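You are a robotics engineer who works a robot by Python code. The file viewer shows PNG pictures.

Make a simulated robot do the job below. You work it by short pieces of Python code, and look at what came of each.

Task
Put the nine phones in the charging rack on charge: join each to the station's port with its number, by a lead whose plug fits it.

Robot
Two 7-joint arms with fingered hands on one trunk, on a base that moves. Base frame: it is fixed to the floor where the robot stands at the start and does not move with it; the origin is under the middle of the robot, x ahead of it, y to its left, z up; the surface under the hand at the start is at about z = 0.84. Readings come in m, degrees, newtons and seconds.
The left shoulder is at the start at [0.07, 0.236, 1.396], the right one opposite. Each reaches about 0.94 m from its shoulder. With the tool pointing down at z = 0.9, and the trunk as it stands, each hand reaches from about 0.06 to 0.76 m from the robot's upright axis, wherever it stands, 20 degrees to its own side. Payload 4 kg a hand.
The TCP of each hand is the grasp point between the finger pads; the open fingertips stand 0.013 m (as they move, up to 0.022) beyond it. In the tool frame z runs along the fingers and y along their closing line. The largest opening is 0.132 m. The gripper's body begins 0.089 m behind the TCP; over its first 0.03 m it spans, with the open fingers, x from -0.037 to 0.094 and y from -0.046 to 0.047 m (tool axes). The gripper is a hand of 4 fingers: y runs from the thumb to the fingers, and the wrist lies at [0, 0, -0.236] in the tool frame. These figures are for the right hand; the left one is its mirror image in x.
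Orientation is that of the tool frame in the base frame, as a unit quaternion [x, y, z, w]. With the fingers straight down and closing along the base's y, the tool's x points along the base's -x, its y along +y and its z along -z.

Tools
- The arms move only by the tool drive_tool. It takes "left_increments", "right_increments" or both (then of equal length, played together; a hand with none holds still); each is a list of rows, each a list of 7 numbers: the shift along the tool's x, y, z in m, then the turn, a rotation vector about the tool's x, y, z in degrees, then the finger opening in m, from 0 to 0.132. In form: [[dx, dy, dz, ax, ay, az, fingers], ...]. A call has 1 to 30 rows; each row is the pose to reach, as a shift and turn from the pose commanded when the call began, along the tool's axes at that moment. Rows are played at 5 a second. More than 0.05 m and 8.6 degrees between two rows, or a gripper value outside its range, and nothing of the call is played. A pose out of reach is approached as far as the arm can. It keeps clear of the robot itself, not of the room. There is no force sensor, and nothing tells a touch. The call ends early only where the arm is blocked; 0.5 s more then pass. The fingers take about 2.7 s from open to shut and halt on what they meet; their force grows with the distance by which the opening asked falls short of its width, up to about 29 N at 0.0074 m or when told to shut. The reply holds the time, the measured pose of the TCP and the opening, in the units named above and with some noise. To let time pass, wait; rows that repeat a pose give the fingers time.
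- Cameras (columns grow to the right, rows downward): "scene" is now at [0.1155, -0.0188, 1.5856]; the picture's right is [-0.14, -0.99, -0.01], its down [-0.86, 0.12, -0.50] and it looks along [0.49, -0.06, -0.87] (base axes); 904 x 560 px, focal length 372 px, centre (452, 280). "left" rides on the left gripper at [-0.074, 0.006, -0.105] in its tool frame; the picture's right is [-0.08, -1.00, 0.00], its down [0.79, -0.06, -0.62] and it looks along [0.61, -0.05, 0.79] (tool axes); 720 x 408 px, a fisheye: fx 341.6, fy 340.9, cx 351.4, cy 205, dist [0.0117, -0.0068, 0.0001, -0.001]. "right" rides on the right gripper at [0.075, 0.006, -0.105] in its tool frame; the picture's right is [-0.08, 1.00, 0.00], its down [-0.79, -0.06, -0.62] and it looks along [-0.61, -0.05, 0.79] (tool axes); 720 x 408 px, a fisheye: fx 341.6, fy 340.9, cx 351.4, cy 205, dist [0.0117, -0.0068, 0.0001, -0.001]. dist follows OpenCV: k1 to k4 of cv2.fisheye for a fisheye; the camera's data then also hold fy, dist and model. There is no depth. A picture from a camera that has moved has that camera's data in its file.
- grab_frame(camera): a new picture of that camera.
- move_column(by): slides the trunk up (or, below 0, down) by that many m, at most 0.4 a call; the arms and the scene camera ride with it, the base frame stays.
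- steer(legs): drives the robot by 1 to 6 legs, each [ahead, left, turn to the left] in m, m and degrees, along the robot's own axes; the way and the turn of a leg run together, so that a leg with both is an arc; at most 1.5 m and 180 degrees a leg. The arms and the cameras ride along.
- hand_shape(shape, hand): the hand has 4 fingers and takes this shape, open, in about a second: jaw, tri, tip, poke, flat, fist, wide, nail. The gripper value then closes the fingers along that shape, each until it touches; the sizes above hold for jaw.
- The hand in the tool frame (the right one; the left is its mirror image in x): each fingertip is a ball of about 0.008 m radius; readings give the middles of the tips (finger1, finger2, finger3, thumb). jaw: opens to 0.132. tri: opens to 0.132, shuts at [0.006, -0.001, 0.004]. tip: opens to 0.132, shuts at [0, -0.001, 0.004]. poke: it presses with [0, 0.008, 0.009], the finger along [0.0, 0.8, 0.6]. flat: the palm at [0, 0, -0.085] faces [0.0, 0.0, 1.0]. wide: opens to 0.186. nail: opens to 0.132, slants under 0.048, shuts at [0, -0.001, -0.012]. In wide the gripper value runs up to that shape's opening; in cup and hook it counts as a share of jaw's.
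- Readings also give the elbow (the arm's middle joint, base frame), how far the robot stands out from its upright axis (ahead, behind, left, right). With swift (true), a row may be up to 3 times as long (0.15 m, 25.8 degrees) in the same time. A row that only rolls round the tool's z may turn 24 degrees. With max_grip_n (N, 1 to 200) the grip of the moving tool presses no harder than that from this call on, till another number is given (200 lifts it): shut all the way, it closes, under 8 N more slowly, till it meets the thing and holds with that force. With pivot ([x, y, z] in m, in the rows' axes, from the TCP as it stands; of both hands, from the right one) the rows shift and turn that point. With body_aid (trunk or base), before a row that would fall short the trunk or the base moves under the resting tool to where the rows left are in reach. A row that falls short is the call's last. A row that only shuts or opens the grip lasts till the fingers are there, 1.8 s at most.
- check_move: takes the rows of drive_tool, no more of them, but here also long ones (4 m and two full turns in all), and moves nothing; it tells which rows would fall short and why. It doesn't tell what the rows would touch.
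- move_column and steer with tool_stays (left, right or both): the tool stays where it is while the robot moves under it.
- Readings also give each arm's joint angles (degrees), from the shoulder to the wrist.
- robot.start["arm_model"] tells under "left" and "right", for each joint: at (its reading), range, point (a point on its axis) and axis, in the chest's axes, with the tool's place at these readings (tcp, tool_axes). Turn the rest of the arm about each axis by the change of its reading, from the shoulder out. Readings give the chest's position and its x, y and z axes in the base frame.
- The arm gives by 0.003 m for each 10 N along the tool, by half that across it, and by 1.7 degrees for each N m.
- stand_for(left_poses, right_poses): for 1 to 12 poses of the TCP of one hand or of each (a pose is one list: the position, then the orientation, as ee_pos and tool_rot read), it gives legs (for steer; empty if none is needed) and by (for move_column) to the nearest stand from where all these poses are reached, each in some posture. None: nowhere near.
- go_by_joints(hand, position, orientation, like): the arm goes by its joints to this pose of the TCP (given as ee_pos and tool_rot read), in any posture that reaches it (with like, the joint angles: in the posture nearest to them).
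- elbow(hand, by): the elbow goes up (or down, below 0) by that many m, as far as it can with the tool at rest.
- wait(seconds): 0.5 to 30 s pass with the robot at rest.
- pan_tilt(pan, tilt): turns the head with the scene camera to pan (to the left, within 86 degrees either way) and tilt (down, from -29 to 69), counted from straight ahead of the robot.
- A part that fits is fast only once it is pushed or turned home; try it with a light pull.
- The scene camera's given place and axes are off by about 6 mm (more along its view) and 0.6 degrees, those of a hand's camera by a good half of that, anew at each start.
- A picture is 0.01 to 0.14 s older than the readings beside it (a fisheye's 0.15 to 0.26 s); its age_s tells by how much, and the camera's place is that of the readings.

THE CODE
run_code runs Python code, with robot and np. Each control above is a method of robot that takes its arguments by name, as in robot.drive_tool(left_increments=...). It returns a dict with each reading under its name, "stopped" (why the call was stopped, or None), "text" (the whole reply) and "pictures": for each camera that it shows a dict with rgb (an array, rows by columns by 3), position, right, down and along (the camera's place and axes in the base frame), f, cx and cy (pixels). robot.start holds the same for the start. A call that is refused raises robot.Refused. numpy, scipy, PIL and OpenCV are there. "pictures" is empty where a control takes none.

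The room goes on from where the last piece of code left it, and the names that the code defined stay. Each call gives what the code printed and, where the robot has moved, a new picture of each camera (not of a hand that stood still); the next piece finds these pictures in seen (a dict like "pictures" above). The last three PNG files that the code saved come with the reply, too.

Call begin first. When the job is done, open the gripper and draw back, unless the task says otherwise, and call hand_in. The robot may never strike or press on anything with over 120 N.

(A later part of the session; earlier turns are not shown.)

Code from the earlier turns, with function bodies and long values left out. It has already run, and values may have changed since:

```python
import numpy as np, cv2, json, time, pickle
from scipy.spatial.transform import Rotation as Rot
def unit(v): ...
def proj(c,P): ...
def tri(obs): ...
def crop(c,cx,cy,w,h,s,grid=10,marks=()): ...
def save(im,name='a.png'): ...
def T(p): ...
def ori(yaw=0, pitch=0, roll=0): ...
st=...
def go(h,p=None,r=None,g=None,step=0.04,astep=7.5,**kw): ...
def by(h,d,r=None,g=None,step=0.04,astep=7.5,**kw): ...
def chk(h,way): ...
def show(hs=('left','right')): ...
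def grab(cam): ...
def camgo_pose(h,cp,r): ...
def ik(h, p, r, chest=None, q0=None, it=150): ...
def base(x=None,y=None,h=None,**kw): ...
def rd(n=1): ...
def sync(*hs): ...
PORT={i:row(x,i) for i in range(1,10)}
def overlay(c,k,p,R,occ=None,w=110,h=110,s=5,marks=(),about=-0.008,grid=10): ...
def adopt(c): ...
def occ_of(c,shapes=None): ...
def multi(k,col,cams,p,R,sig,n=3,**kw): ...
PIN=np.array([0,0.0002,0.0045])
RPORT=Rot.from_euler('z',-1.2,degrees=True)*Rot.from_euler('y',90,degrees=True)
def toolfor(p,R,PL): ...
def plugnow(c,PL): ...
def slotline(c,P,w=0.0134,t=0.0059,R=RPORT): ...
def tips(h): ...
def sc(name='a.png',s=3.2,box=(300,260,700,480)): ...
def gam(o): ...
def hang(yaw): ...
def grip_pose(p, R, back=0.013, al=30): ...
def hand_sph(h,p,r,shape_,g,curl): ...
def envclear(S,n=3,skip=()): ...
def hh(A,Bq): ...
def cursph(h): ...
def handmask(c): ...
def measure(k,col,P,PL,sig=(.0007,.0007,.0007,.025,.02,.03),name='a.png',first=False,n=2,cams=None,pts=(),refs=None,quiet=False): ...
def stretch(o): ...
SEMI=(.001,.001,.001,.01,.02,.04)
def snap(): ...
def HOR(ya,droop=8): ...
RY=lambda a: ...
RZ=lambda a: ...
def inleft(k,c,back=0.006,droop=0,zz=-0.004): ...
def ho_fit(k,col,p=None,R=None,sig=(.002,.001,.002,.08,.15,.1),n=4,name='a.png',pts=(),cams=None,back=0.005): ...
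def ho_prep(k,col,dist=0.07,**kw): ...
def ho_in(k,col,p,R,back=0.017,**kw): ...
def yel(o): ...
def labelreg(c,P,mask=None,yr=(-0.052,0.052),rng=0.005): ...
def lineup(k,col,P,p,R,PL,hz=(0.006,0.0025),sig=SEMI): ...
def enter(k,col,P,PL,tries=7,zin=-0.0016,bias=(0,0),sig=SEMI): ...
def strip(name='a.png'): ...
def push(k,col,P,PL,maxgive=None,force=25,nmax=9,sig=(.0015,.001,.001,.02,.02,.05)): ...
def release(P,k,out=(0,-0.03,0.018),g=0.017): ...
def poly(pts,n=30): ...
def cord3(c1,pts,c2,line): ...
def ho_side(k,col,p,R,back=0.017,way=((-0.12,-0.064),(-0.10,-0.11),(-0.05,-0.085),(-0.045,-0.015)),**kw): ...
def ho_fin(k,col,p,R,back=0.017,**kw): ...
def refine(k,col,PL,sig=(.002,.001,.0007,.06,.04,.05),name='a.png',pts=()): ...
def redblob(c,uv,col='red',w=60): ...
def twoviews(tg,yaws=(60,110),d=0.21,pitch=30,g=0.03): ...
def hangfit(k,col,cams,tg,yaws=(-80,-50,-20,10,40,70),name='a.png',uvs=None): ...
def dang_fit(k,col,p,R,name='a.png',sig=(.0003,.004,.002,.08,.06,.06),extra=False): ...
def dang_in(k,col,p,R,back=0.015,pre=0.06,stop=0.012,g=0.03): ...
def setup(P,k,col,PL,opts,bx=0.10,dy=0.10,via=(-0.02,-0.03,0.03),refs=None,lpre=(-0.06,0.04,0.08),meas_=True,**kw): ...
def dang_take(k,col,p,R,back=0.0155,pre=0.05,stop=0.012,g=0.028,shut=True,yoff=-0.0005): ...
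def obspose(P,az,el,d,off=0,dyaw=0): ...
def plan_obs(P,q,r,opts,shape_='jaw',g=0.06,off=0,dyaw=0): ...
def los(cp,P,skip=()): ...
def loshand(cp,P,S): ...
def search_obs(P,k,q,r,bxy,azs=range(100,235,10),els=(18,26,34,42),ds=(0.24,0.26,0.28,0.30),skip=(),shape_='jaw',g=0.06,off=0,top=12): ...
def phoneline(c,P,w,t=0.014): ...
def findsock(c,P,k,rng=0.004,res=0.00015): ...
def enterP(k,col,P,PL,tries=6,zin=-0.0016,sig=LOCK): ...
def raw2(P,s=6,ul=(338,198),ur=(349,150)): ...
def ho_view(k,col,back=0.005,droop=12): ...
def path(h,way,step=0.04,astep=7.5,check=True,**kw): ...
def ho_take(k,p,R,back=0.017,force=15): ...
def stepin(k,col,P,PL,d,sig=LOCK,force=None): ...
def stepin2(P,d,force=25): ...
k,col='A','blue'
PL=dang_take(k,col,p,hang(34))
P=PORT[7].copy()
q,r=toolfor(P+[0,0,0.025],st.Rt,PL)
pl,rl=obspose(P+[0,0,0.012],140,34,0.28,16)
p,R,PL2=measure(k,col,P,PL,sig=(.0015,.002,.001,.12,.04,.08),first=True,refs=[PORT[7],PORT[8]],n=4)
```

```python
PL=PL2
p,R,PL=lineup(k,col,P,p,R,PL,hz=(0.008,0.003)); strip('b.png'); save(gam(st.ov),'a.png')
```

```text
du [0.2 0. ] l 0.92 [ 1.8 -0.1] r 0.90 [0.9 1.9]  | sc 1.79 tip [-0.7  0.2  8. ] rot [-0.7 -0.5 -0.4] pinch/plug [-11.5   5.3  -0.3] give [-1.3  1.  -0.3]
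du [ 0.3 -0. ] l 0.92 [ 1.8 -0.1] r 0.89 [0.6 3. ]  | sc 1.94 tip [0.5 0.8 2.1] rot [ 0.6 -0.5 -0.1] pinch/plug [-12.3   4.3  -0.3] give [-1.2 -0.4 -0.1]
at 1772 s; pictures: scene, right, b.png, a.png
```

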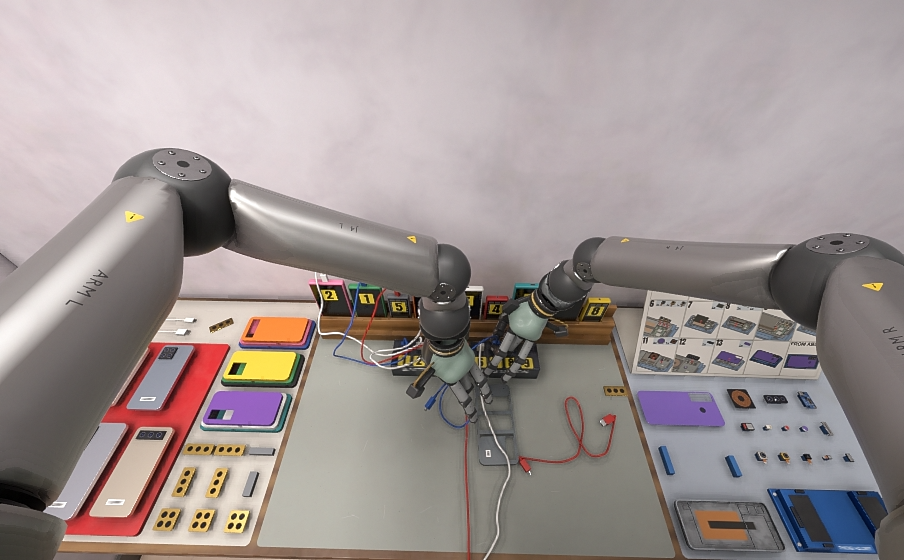

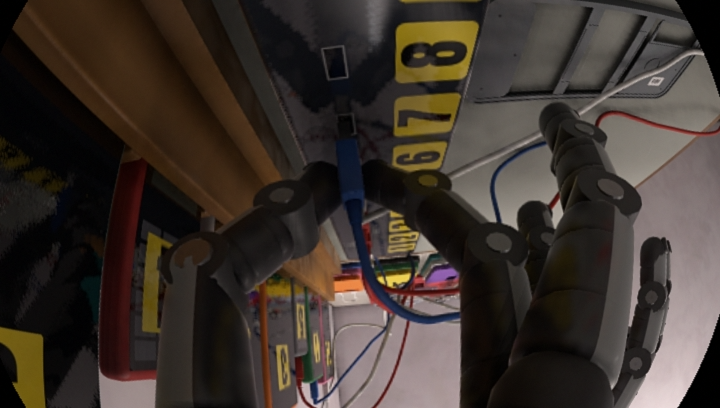

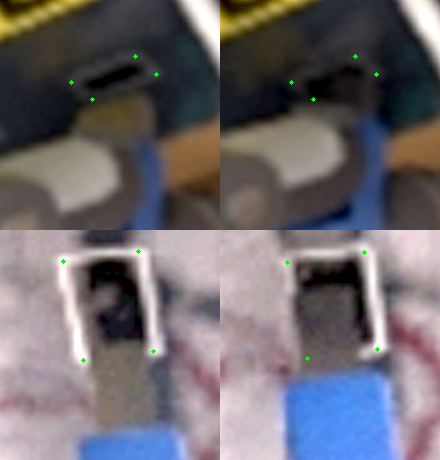

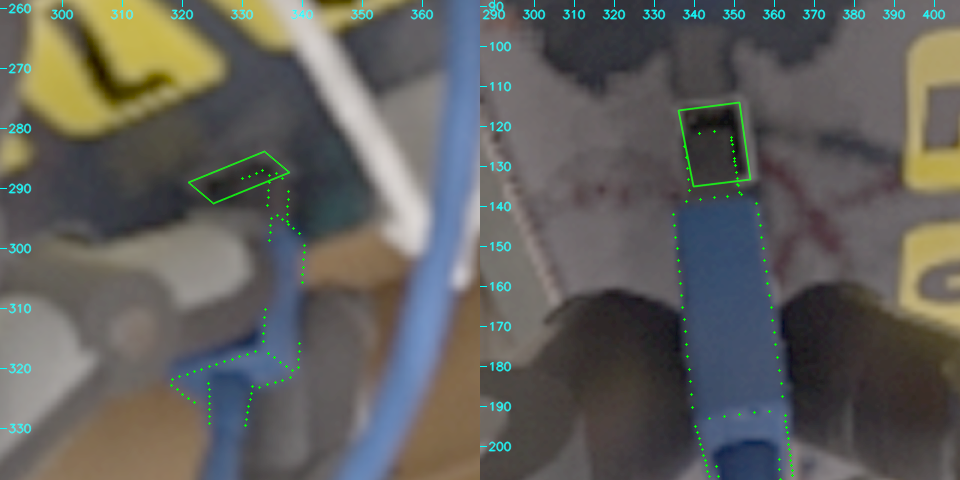

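```python
ok,PL=enter(k,col,P,PL); print(ok); strip('b.png'); save(gam(st.ov),'a.png')
```

```text
down [-0.4 -0.7 -4.1] du [0.1 0. ] l 0.95 [1.9 0. ] r 0.84 [0.3 2.9]  | sc 2.02 tip [-0.6  1.  -1.2] rot [ 2.   0.6 -0.8] pinch/plug [-10.8   5.    0.3] give [-0.3  0.8 -1. ]
du [-0.3 -0.1] l 0.95 [1.8 0. ] r 0.88 [0.2 2.4]  | sc 1.97 tip [ 0.7 -0.5  2.5] rot [-0.1 -0.4 -1.2] pinch/plug [-11.2   5.4   0.3] give [ 1.7 -0.  -1.2]
  lifted
   down [-0.6  0.4 -4.5] du [-0.2  0.1] l 0.93 [1.8 0.1] r 0.87 [0.6 1.4]  | sc 1.92 tip [-0.4  1.7 -1.4] rot [ 2.9 -0.4 -0.7] pinch/plug [-10.9   4.6   0.3] give [0.8 1.5 0.2]
du [-0.  -0.1] l 0.94 [ 1.7 -0.2] r 0.86 [0.7 2.1]  | sc 1.95 tip [-0.3  0.7  1.1] rot [ 0.7 -0.3 -0.6] pinch/plug [-11.1   5.4   0.4] give [ 0.8  0.8 -2.3]
  lifted
   down [ 0.2 -0.6 -3.1] du [-0.1 -0. ] l 0.93 [ 1.9 -0.2] r 0.83 [0.9 2.3]  | sc 1.84 tip [-0.7  2.  -1.3] rot [ 2.1  0.3 -1.3] pinch/plug [-10.8   5.3   0.5] give [ 0.3  2.7 -1.4]
du [-0.1 -0.1] l 0.95 [ 1.7 -0.2] r 0.81 [-0.1  3.7]  | sc 2.06 tip [-0.3  1.   1.9] rot [ 0.4 -0.3 -0.7] pinch/plug [-11.4   5.1   0.4] give [ 1.7  1.4 -2.3]
  lifted
   down [ 0.2 -0.8 -3.9] du [-0.5 -0.1] l 0.94 [ 2.2 -0. ] r 0.88 [-0.1  2.2]  | sc 1.94 tip [-0.6  1.2 -1.1] rot [ 2.3  0.3 -1.1] pinch/plug [-11.1   4.5   0.5] give [ 0.8  2.5 -1.1]
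False
at 1781 s; pictures: scene, right, b.png, a.png
```

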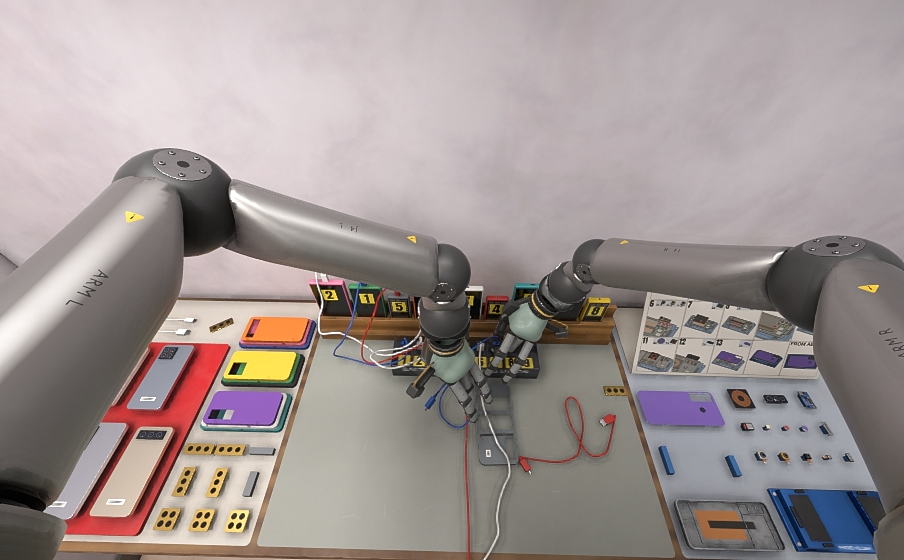

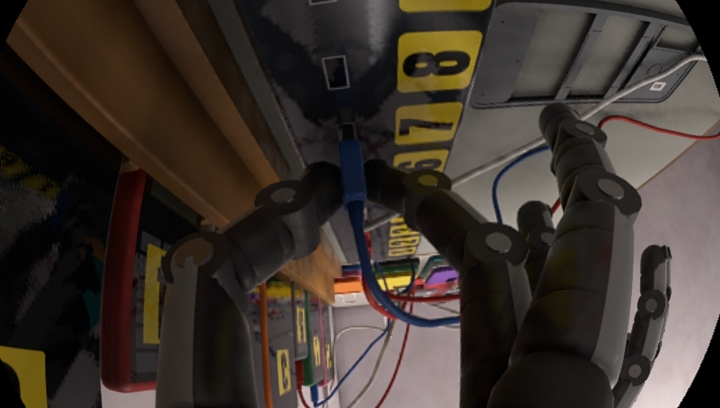

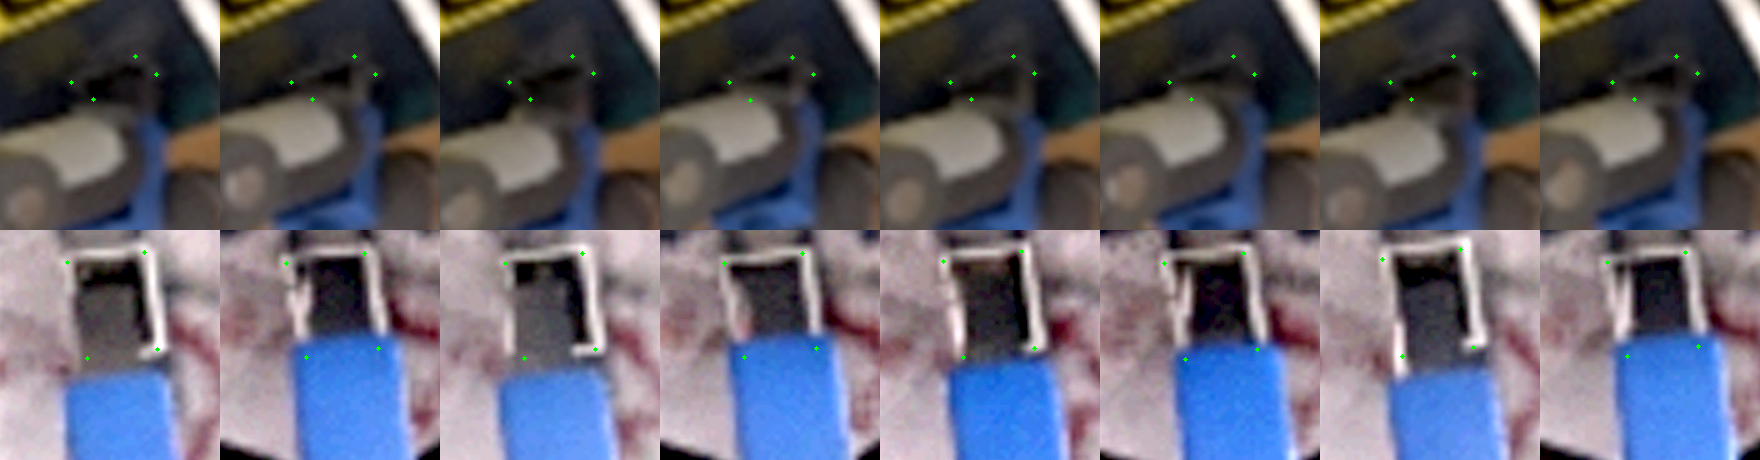

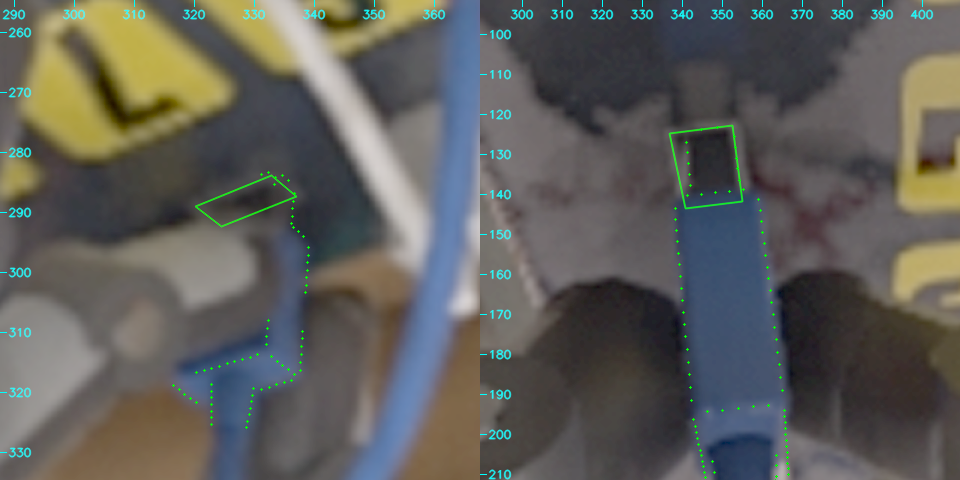

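```python
st.ims=[]; st.g0=np.array([0,0,-0.001])
p,R,PL2=stepin(k,col,P,PL,[0,2.2,-1.0],sig=SEMI)
p,R,PL2=stepin(k,col,P,PL,[0,0,-2.0],sig=SEMI)
strip('b.png'); save(gam(st.ov),'a.png')
```

```text
[ 0.   2.2 -1. ] du [ 0.2 -0.1] l 0.95 [ 1.8 -0.2] r 0.87 [0.5 2.7]  | sc 2.02 tip [-0.5  1.3 -1.3] rot [ 1.8  1.3 -1.1] pinch/plug [-11.1   4.6   0.5] give [ 0.7 -0.3  0.4]
   [ 0.  0. -2.] du [ 0.1 -0.1] l 0.89 [ 1.9 -0.1] r 0.84 [-0.3  1.7]  | sc 1.80 tip [-0.7  1.4 -1.5] rot [-0.5  1.1 -0.1] pinch/plug [-10.4   5.4   0.6] give [1.9 2.2 1. ]
at 1783 s; pictures: scene, b.png, a.png
```

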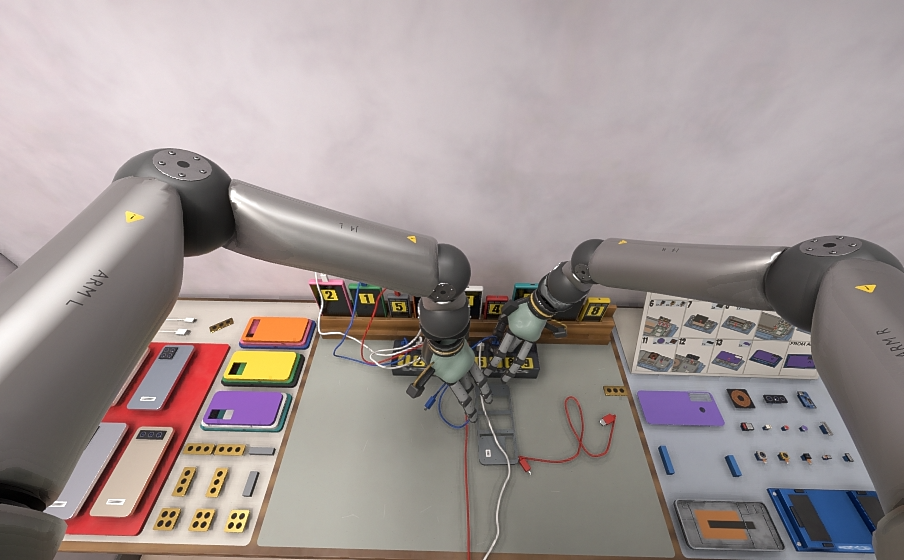

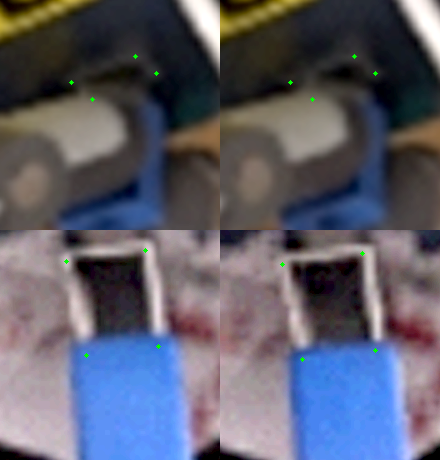

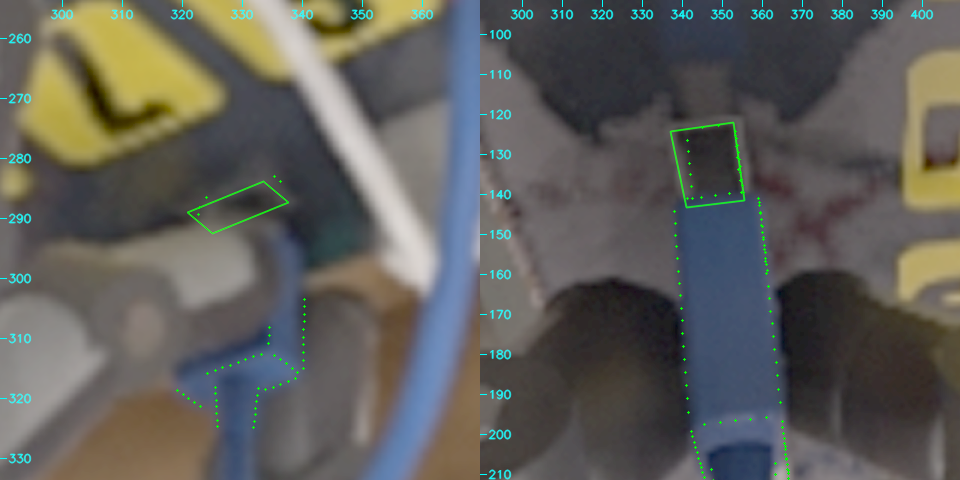

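```python
p,R,PL2=stepin(k,col,P,PL,[1.0,-0.6,1.2],sig=SEMI)
p,R,PL2=stepin(k,col,P,PL,[0.6,-0.6,0],sig=SEMI)
strip('b.png'); save(gam(st.ov),'a.png')
```

```text
[ 1.  -0.6  1.2] du [ 0.1 -0. ] l 0.91 [ 1.8 -0.1] r 0.85 [-0.3  1.7]  | sc 1.92 tip [-0.6  1.8 -1.5] rot [ 1.8  1.4 -0.7] pinch/plug [-10.4   5.5   0.6] give [ 1.2  2.5 -0.1]
   [ 0.6 -0.6  0. ] du [ 0. -0.] l 0.92 [ 1.8 -0.2] r 0.85 [0.3 1.9]  | sc 1.76 tip [-0.6  1.6 -1.5] rot [ 1.3  2.3 -0.2] pinch/plug [-10.7   5.1   0.6] give [-0.3  2.5 -0.3]
at 1785 s; pictures: scene, b.png, a.png
```

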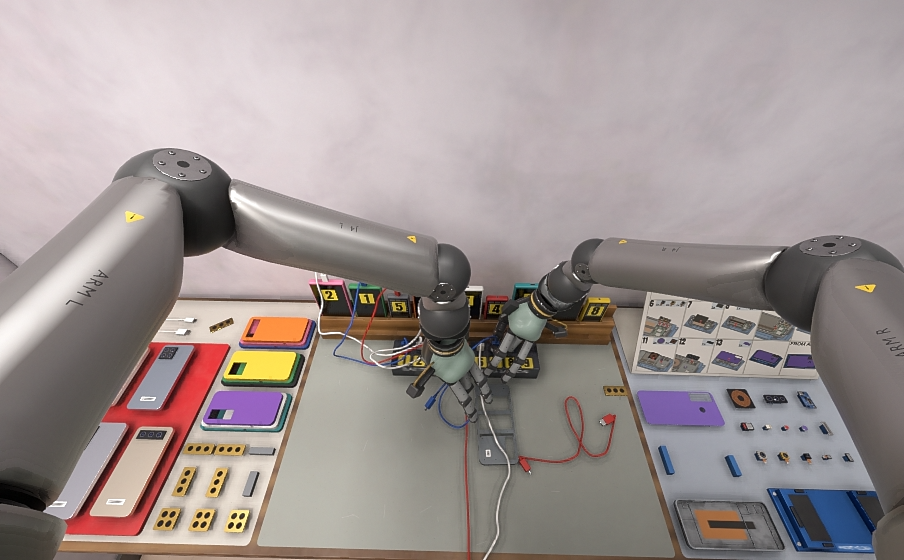

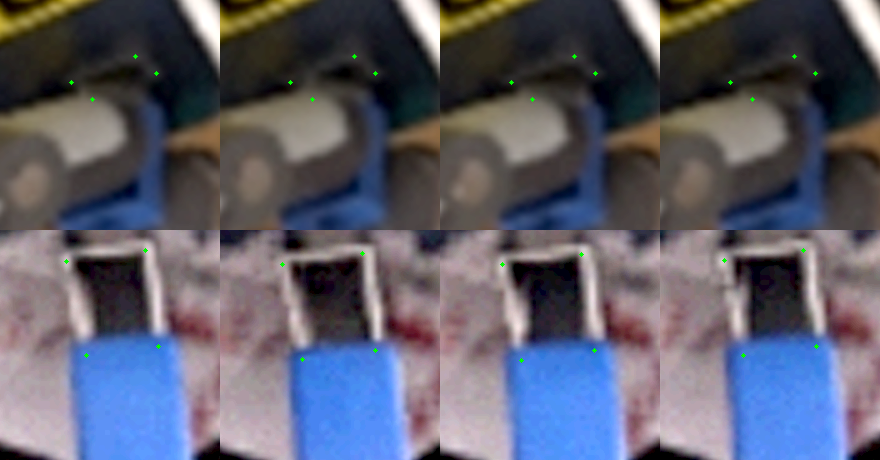

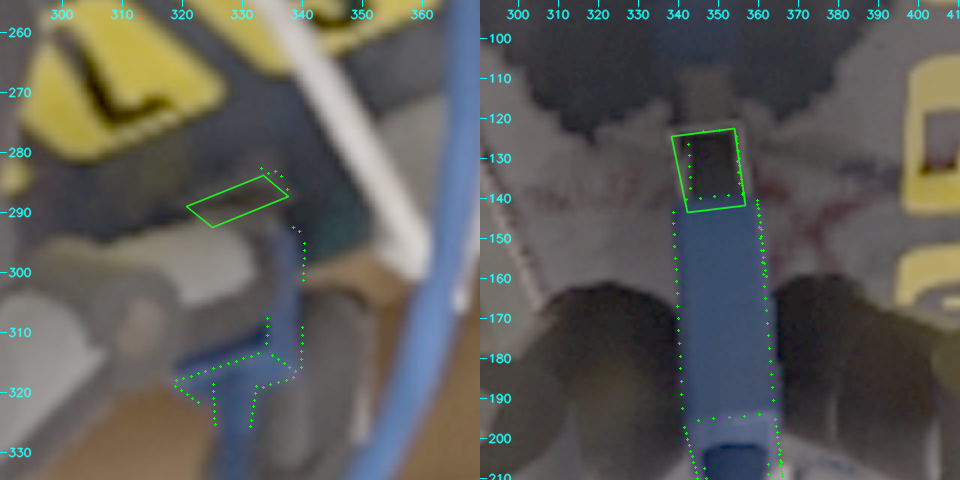

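```python
print(envclear(cursph('right'),5)); show('right')
def avg(h,n=10):
    L=[robot.grab_frame(camera=h)['pictures'][h]['rgb'].astype(np.float32) for i in range(n)]; return np.mean(L,0)
def big(im,u,v,w,h,s,gm=0.6,hi=None):
    o=im[int(v-h/2):int(v+h/2),int(u-w/2):int(u+w/2)]; lo=np.percentile(o,0.5); hi=hi or np.percentile(o,99)
    o=cv2.resize(o,None,fx=s,fy=s,interpolation=cv2.INTER_CUBIC); return (np.clip((o-lo)/(hi-lo),0,1)**gm*255).astype(np.uint8)
al,ar=avg('left'),avg('right')
save(np.hstack([big(st.ref['left']['rgb'].astype(np.float32),330,294,36,44,14,hi=70),big(al,330,294,36,44,14,hi=70),big(ar,348,132,36,44,14,hi=70)]),'a.png')
```

```text
[(5, 'station'), (9, 'ph4'), (11, 'plug6'), (14, 'rack'), (15, 'ph9')]
right T [ 0.687  -0.1744  0.9088] err mm [-0.3  2.5 -0.3] deg [0.3 0.  0.3] gap 0.0045 J [78.4, 28.9, -116.3, 71.7, -35.3, 21.4, -38.2] elb [ 0.48 -0.46  1.34]
at 1785 s; pictures: a.png
```

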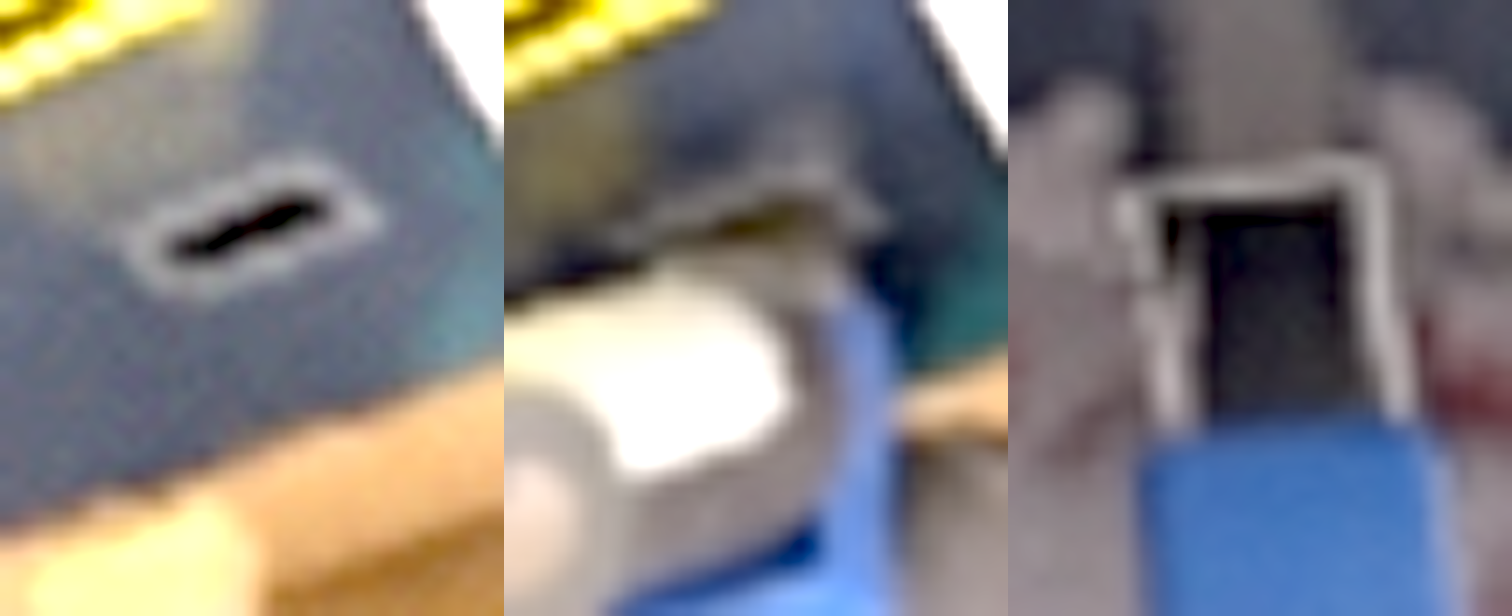

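```python
st.ims=[]
for i in range(3):
    p,R,PL2=stepin(k,col,P,PL,[0.3,0,-1.5],sig=(.0015,.001,.001,.02,.02,.05),force=25)
    if abs(st.e[0])>5: break
strip('b.png'); save(gam(st.ov),'a.png'); print(envclear(cursph('right'),2))
```

```text
[ 0.3  0.  -1.5] du [-0.  0.] l 0.91 [ 1.9 -0. ] r 0.84 [0.7 2.8]  | sc 1.73 tip [-0.4  1.6 -1.7] rot [ 1.2  2.5 -2.2] pinch/plug [-10.5   4.9   0.4] give [-1.   1.9  1.2]
   [ 0.3  0.  -1.5] du [ 0.3 -0.1] l 0.88 [ 1.9 -0.3] r 0.87 [0.3 0.8]  | sc 1.64 tip [-0.4  2.1 -1.7] rot [ 1.7  2.7 -0.2] pinch/plug [-9.6  5.6  0.7] give [-1.2  3.   1.4]
   [ 0.3  0.  -1.5] du [-0.1 -0. ] l 0.89 [ 2.  -0.2] r 0.87 [0.3 0.9]  | sc 1.63 tip [-0.5  2.6 -2.3] rot [1.  3.7 0.2] pinch/plug [-10.    4.9   0.7] give [-1.3  2.9  2.6]
[(4, 'station'), (9, 'ph4')]
at 1788 s; pictures: scene, b.png, a.png
```

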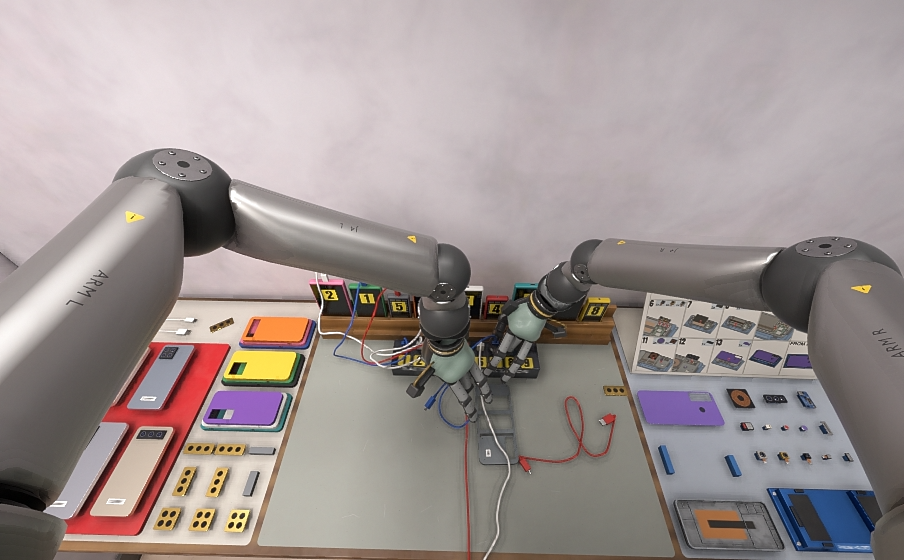

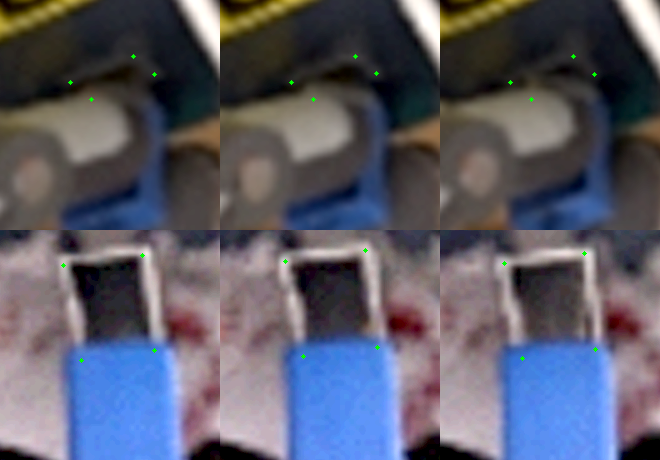

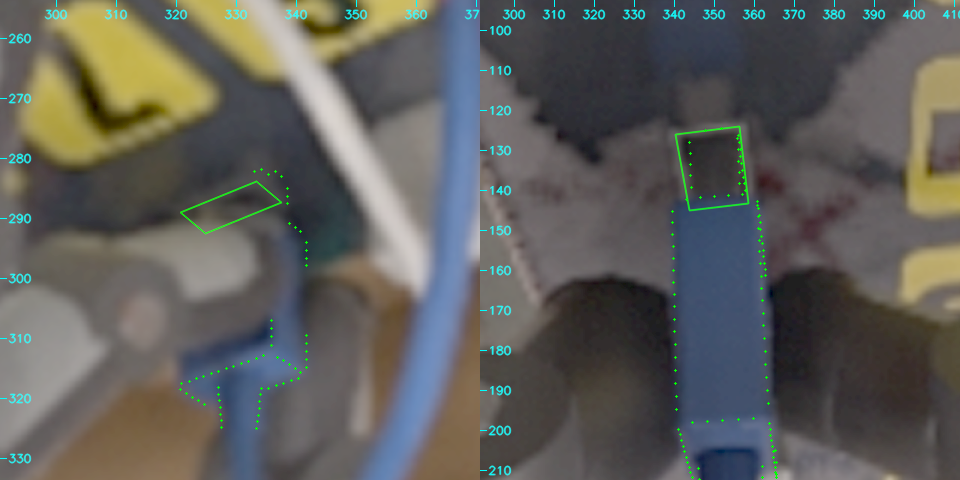

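```python
by('right',[0,0,0.008],step=0.004,max_grip_n=15); by('right',[0,0,0.025],step=0.01)
go('left',pl+[-0.06,0.06,0.04],rl,step=0.02)
c0=look('right',2)
# tilt the right camera to look more steeply into port 8
r2=ori(90,-5); cp=PORT[8]+[0,-0.055,0.145]; q2=camgo_pose('right',cp,r2); print(q2,envclear(hand_sph('right',q2,r2,'tip',0.003,1)),chk('right',[(q2,r2)])[:80])
```

```text
[ 0.6912 -0.2016  0.9218] [(7, 'ph4'), (14, 'ph9'), (18, 'station')] every row is in reach
right fingertips at the last pose, as now bent (base frame
at 1792 s; pictures: scene, right, left
```

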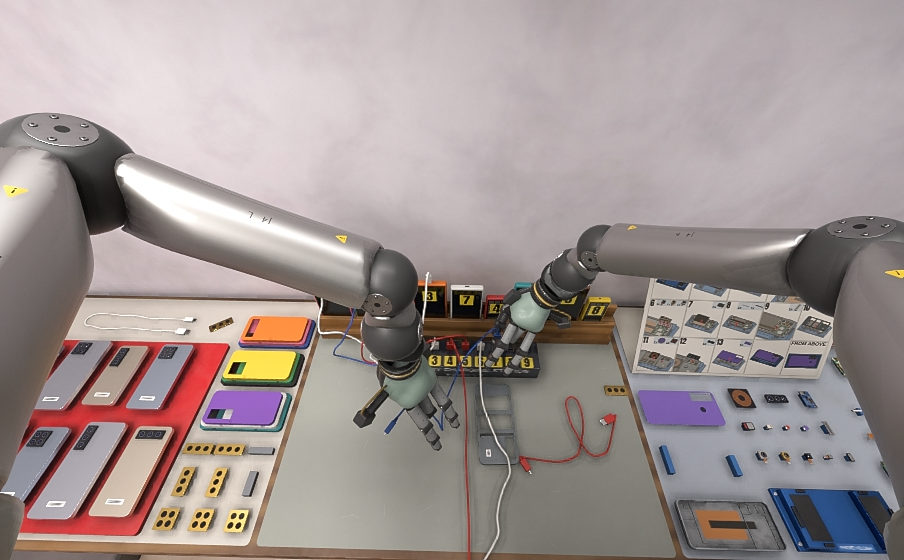

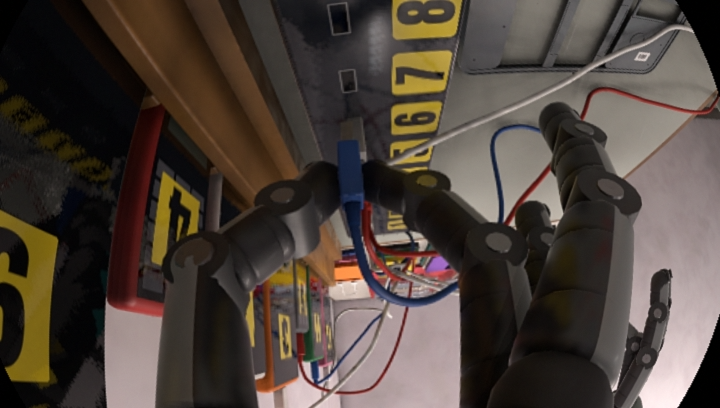

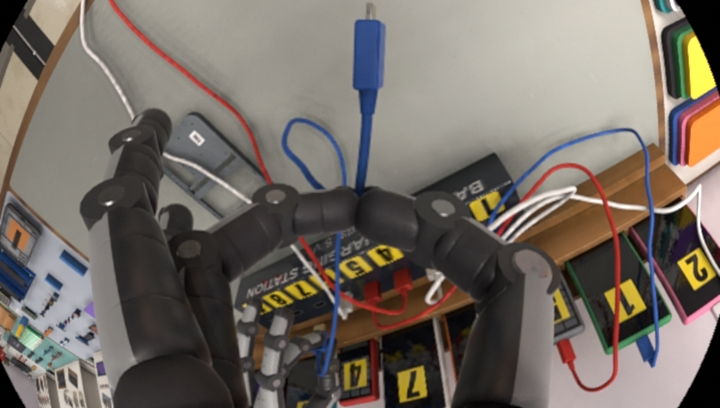

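```python
r2=ori(90,-8); cp=PORT[8]+[-0.006,-0.012,0.18]; q2=camgo_pose('right',cp,r2); print(q2,envclear(hand_sph('right',q2,r2,'tip',0.003,1)),hh(hand_sph('right',q2,r2,'tip',0.003,1),cursph('left')))
by('right',[-0.01,0,0.03],step=0.015); go('right',q2,r2,step=0.015); cr=look('right'); ar=avg('right',8)
save(np.hstack([big(ar,*proj(cr,PORT[i]),30,40,14,hi=90) for i in (7,8,9) if 22<proj(cr,PORT[i])[1]]),'a.png')
```

```text
[ 0.6852 -0.1645  0.9535] [(16, 'ph7'), (19, 'plug6'), (21, 'ph4')] 112
at 1796 s; pictures: scene, right, a.png
```

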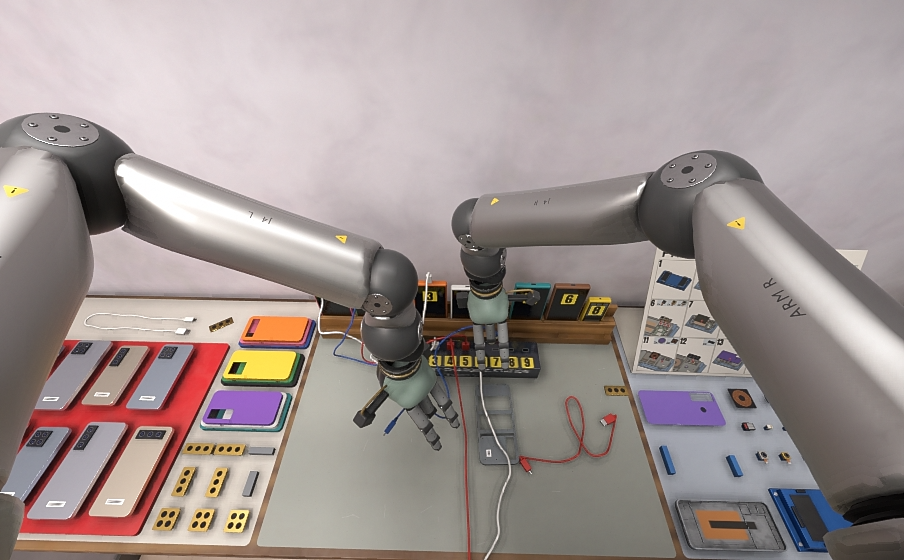

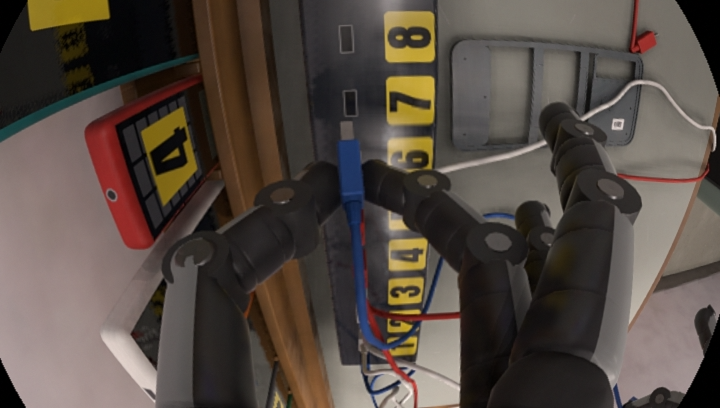

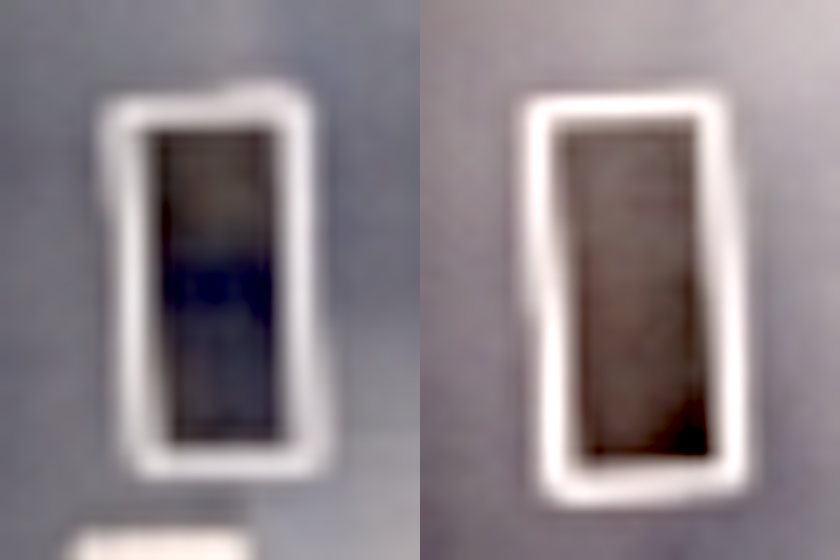

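```python
qq,rr=toolfor(np.array([0.52,-0.15,1.03]),hang(10),PL)
by('right',[-0.03,0,0.06],step=0.02); go('left',[0.44,0.03,1.08],rl,step=0.02); go('right',qq,rr,step=0.02)
print(base(-0.06,-0.18,0,tool_stays='both')); sync()
go('left',[0.44,0.03,1.24],ori(60,10),step=0.02); go('left',[0.47,-0.04,1.40],ori(0,40),step=0.02); go('left',[0.505,-0.14,1.495],ori(-20,58),step=0.015)
c=sc('b.png',s=2,box=(280,0,620,420))
```

```text
[-0.0539 -0.1779 -0.1   ]
at 1815 s; pictures: scene, right, left, b.png
```

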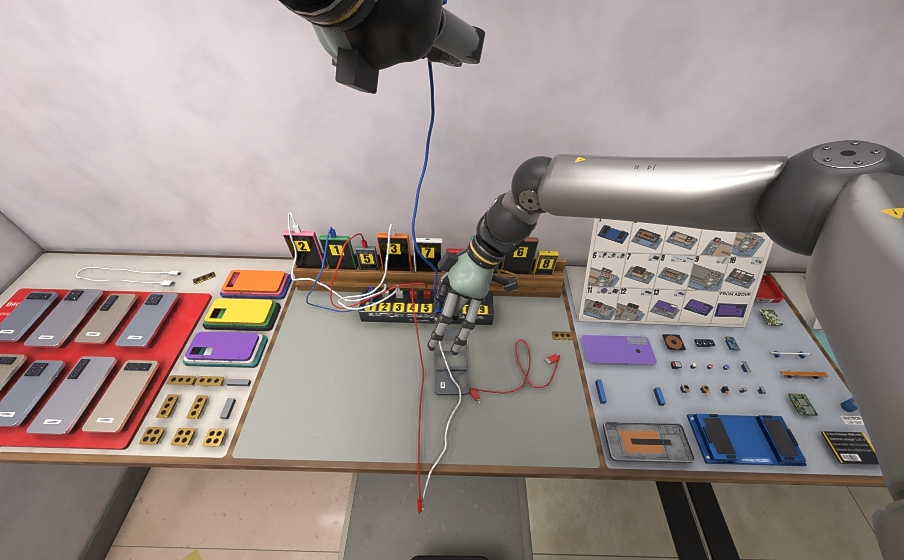

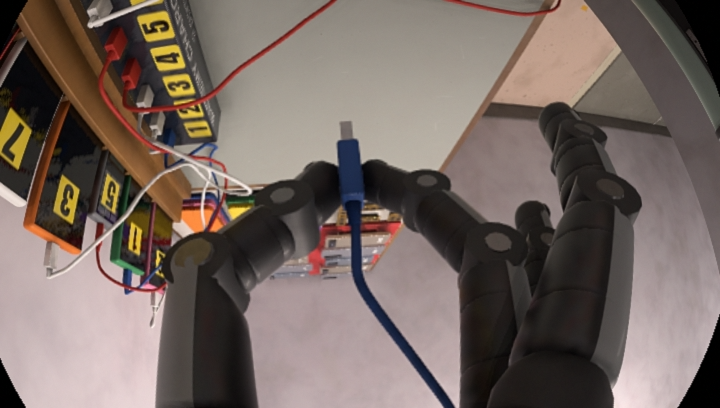

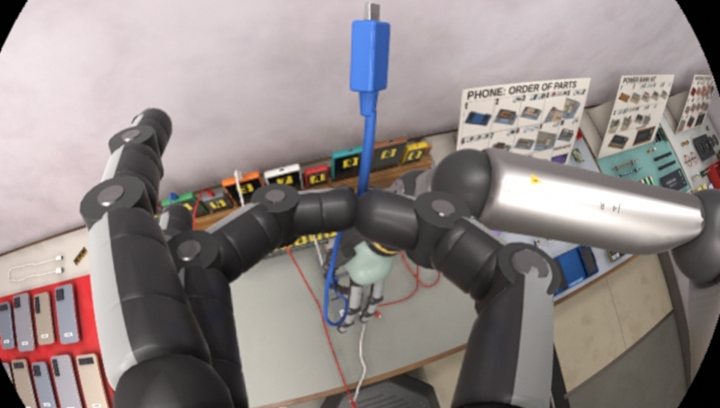

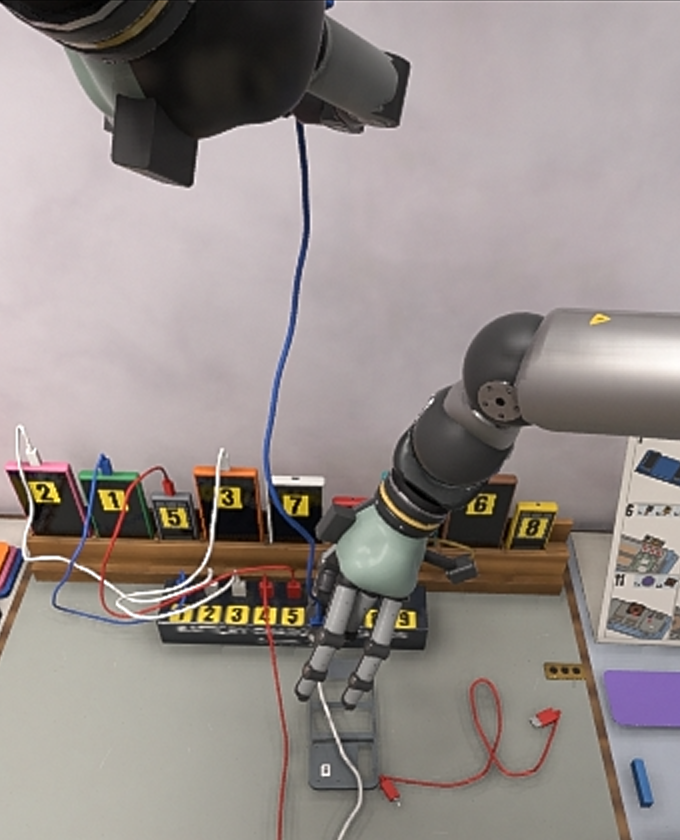

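```python
by('left',[0,0,0.015],step=0.01); go('right',g=0.03); by('right',[0.01,-0.07,0.0],step=0.015); rd(6)
c=sc('b.png',s=3,box=(380,220,520,400)); cr=grab('right',2)
u1=redblob(cr,(350,190),'blue',90); print(u1); tg=np.array([0.52,-0.15,1.04])
u2=redblob(c,proj(c,tg),'blue',25); tg,e=tri([(c,u2),(cr,u1)]); print(tg,e)
cams=twoviews(tg,yaws=(115,55),d=0.2); p,R=hangfit(k,col,cams,tg)
```

```text
[370. 226.]
[ 0.52   -0.1466  1.0392] [[0.4, 1.3], [-3.3, 3.0]]
centre [ 0.5195 -0.1492  1.0381] [[-0.1, 0.5], [-0.1, -0.5]]
plug [ 0.5153 -0.1449  1.0276] axis [-0.26  0.38 -0.89] normal yaw -37.0 sc 2.88 [2.29, 2.29, 2.82, 2.77, 2.06, 2.25]
at 1829 s; pictures: scene, right, left, b.png, a.png
```

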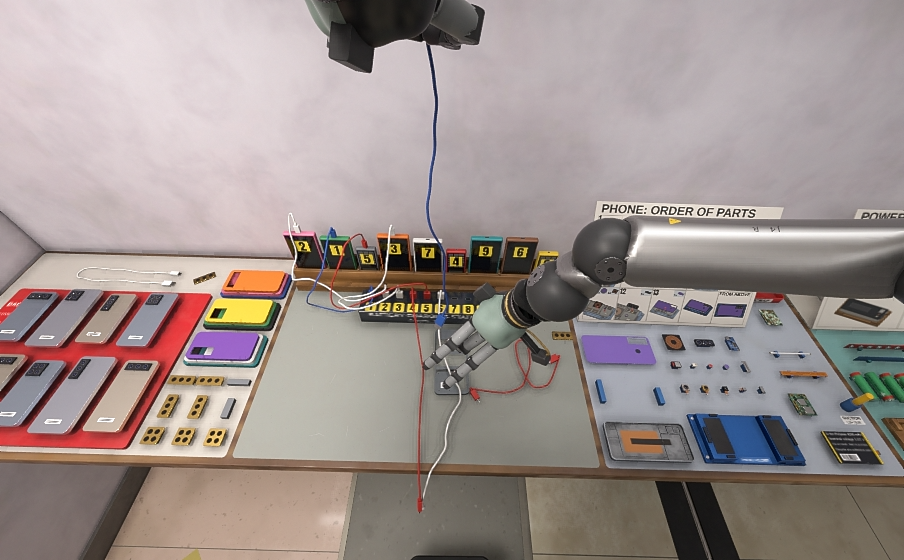

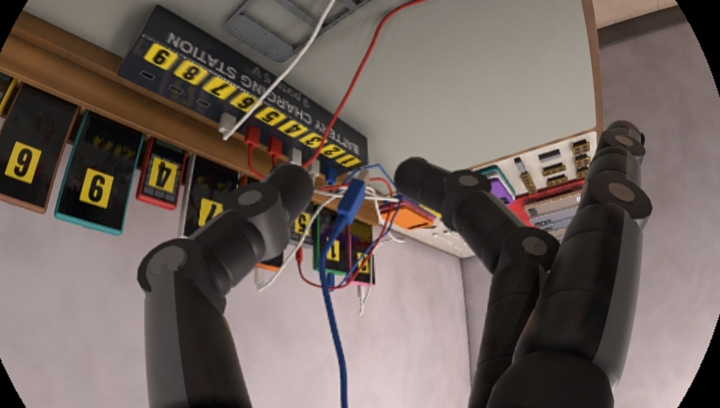

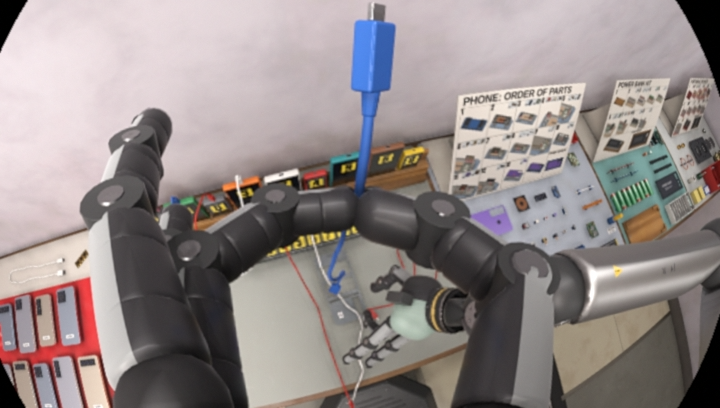

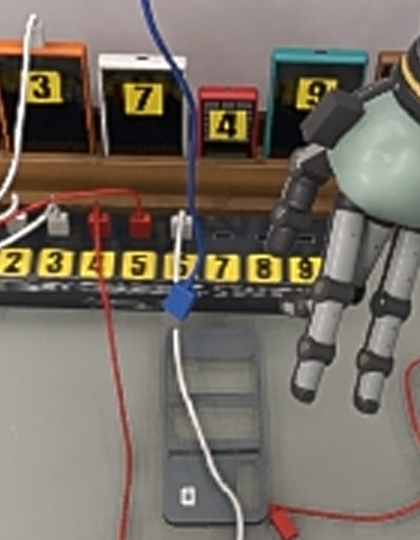

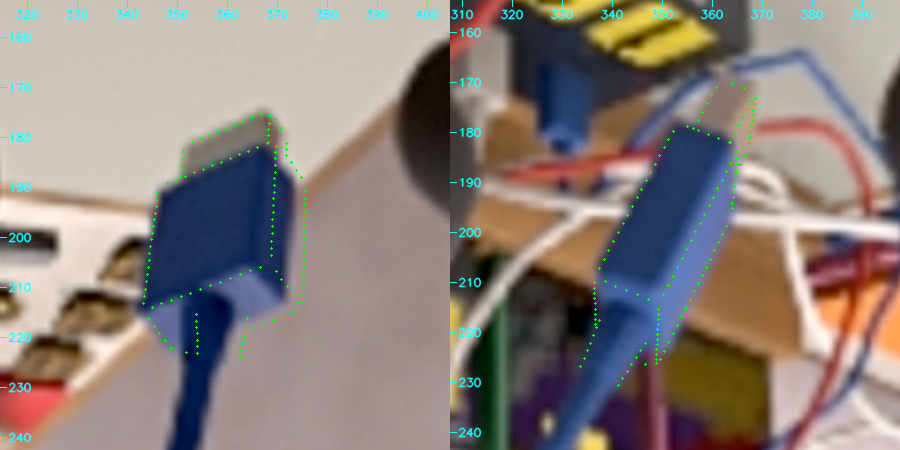

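```python
p,R,s=multi(k,col,cams,p,R,(.0015,.0015,.0015,.15,.15,.15),n=5,prior=0.001); n_=R.apply([0,0,1])
print(p,np.round(R.apply([1,0,0]),2),np.round(n_,2),s)
save(np.hstack([stretch(overlay(c,k,p,R,occ_of(c),w=90,h=90,s=5)) for c in cams]),'a.png')
q,r,sd=grip_pose(p,R,back=0.0165); print(q,np.round(T(r.apply([0,0,1])),2),sd,ik('right',q,r),envclear(hand_sph('right',q,r,'tip',0.028,None)))
```

```text
[ 0.5153 -0.1449  1.0276] [-0.26  0.38 -0.89] [ 0.72 -0.54 -0.44] 2.877459872705555
[ 0.5192 -0.1544  1.0453] [ 0.1   0.71 -0.7 ] [-0.6474 -0.7501 -0.1349] (array([ 75.,  41., -95., 100., -35.,   6.,  11.]), 0.0, 44) [(166, 'station'), (171, 'plug6'), (177, 'plug5')]
at 1829 s; pictures: a.png
```

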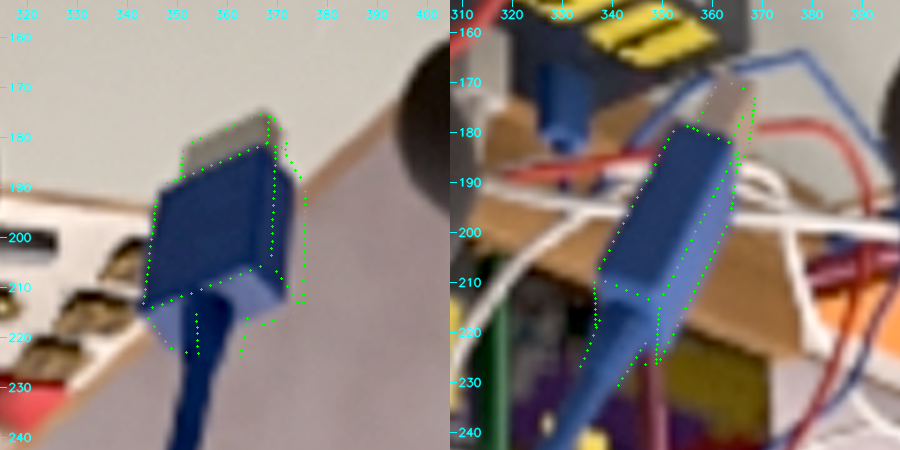

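```python
def dang_take2(k,col,p,R,back=0.016,pre=0.05,stop=0.012,g=0.028,shut=True):
    cen=p+R.apply([-0.011,0,0]); q,r,sd=grip_pose(p,R,back=back); sync('right'); ims=[]
    path('right',[(q+pre*sd,r,g)],step=0.025); adopt(look('right')); go('right',q+stop*sd,r,step=0.01)
    for i in range(2):
        p1,R=dang_fit(k,col,p,R,sig=(.002,.003,.003,.08,.08,.02),name=None); ims.append(stretch(overlay(st.cr,k,p1,R,occ_of(st.cr),w=130,h=120,s=3.5)))
        c1=p1+R.apply([-0.011,0,0]); u=unit(c1-st.cr['position']); dd=u@(c1-cen); p=p1-u*dd*0.85
        e=np.array([-back,0,0])-R.inv().apply(st.cr['tp']+st.cr['tr'].apply(PIN)-p); print('  depth diff %.1f'%(dd*1000),'e',np.round(e*1000,1))
        if i==0: by('right',R.apply(e),g=0.02,step=0.005)
    st.pR=(p,R)
    if np.abs(e).max()>0.004 or not shut:
        save(np.hstack(ims),'a.png'); print('not shut'); return
    if np.abs(e).max()>0.001: by('right',R.apply(e))
    go('right',g=0.0,max_grip_n=15); rd(); print(tips('right'))
    cr=look('right'); Rn=cr['tr'].inv()*R; PL=(PIN+Rn.apply([back-0.001,0,0]),Rn)
    PL=refine(k,col if col!='white' else 'none',PL,sig=(.0012,.0003,.001,.08,.08,1e-4),name=None); ims.append(stretch(overlay(st.cr,k,*plugnow(st.cr,PL),occ_of(st.cr),w=130,h=120,s=3.5)))
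    save(np.hstack(ims),'a.png'); return PL
cams2=twoviews(tg,yaws=(115,),d=0.2); 
p,R,s=multi(k,col,[cams[1],cams2[0]],p,R,(.0015,.0015,.0015,.15,.15,.15),n=4,prior=0.001); print(p,np.round(R.apply([1,0,0]),2),np.round(R.apply([0,0,1]),2),s)
save(np.hstack([stretch(overlay(c,k,p,R,occ_of(c),w=90,h=90,s=5)) for c in [cams[1],cams2[0]]]),'b.png')
q,r,sd=grip_pose(p,R,back=0.016); sync('right'); go('right',q+0.10*sd,r,0.028,step=0.025)
PL=dang_take2(k,col,p,R,shut=False)
```

```text
[ 0.5155 -0.1445  1.0272] [-0.28  0.36 -0.89] [ 0.72 -0.53 -0.44] 2.9900243811052456
plug [ 0.5179 -0.1394  1.0243] sc 1.78 pinch in plug [-18.8 -17.9  -0.6] axis in tool [0.51 0.   0.86] normal [-0.05 -1.    0.03]
  depth diff 6.2 e [ 0.6 13.1  0.2]
plug [ 0.5179 -0.1388  1.0252] sc 1.60 pinch in plug [-18.8  -6.5  -0.3] axis in tool [0.51 0.   0.86] normal [-0.07 -1.    0.05]
  depth diff 6.5 e [ 0.4  1.6 -0.3]
not shut
at 1840 s; pictures: scene, right, b.png, a.png
```

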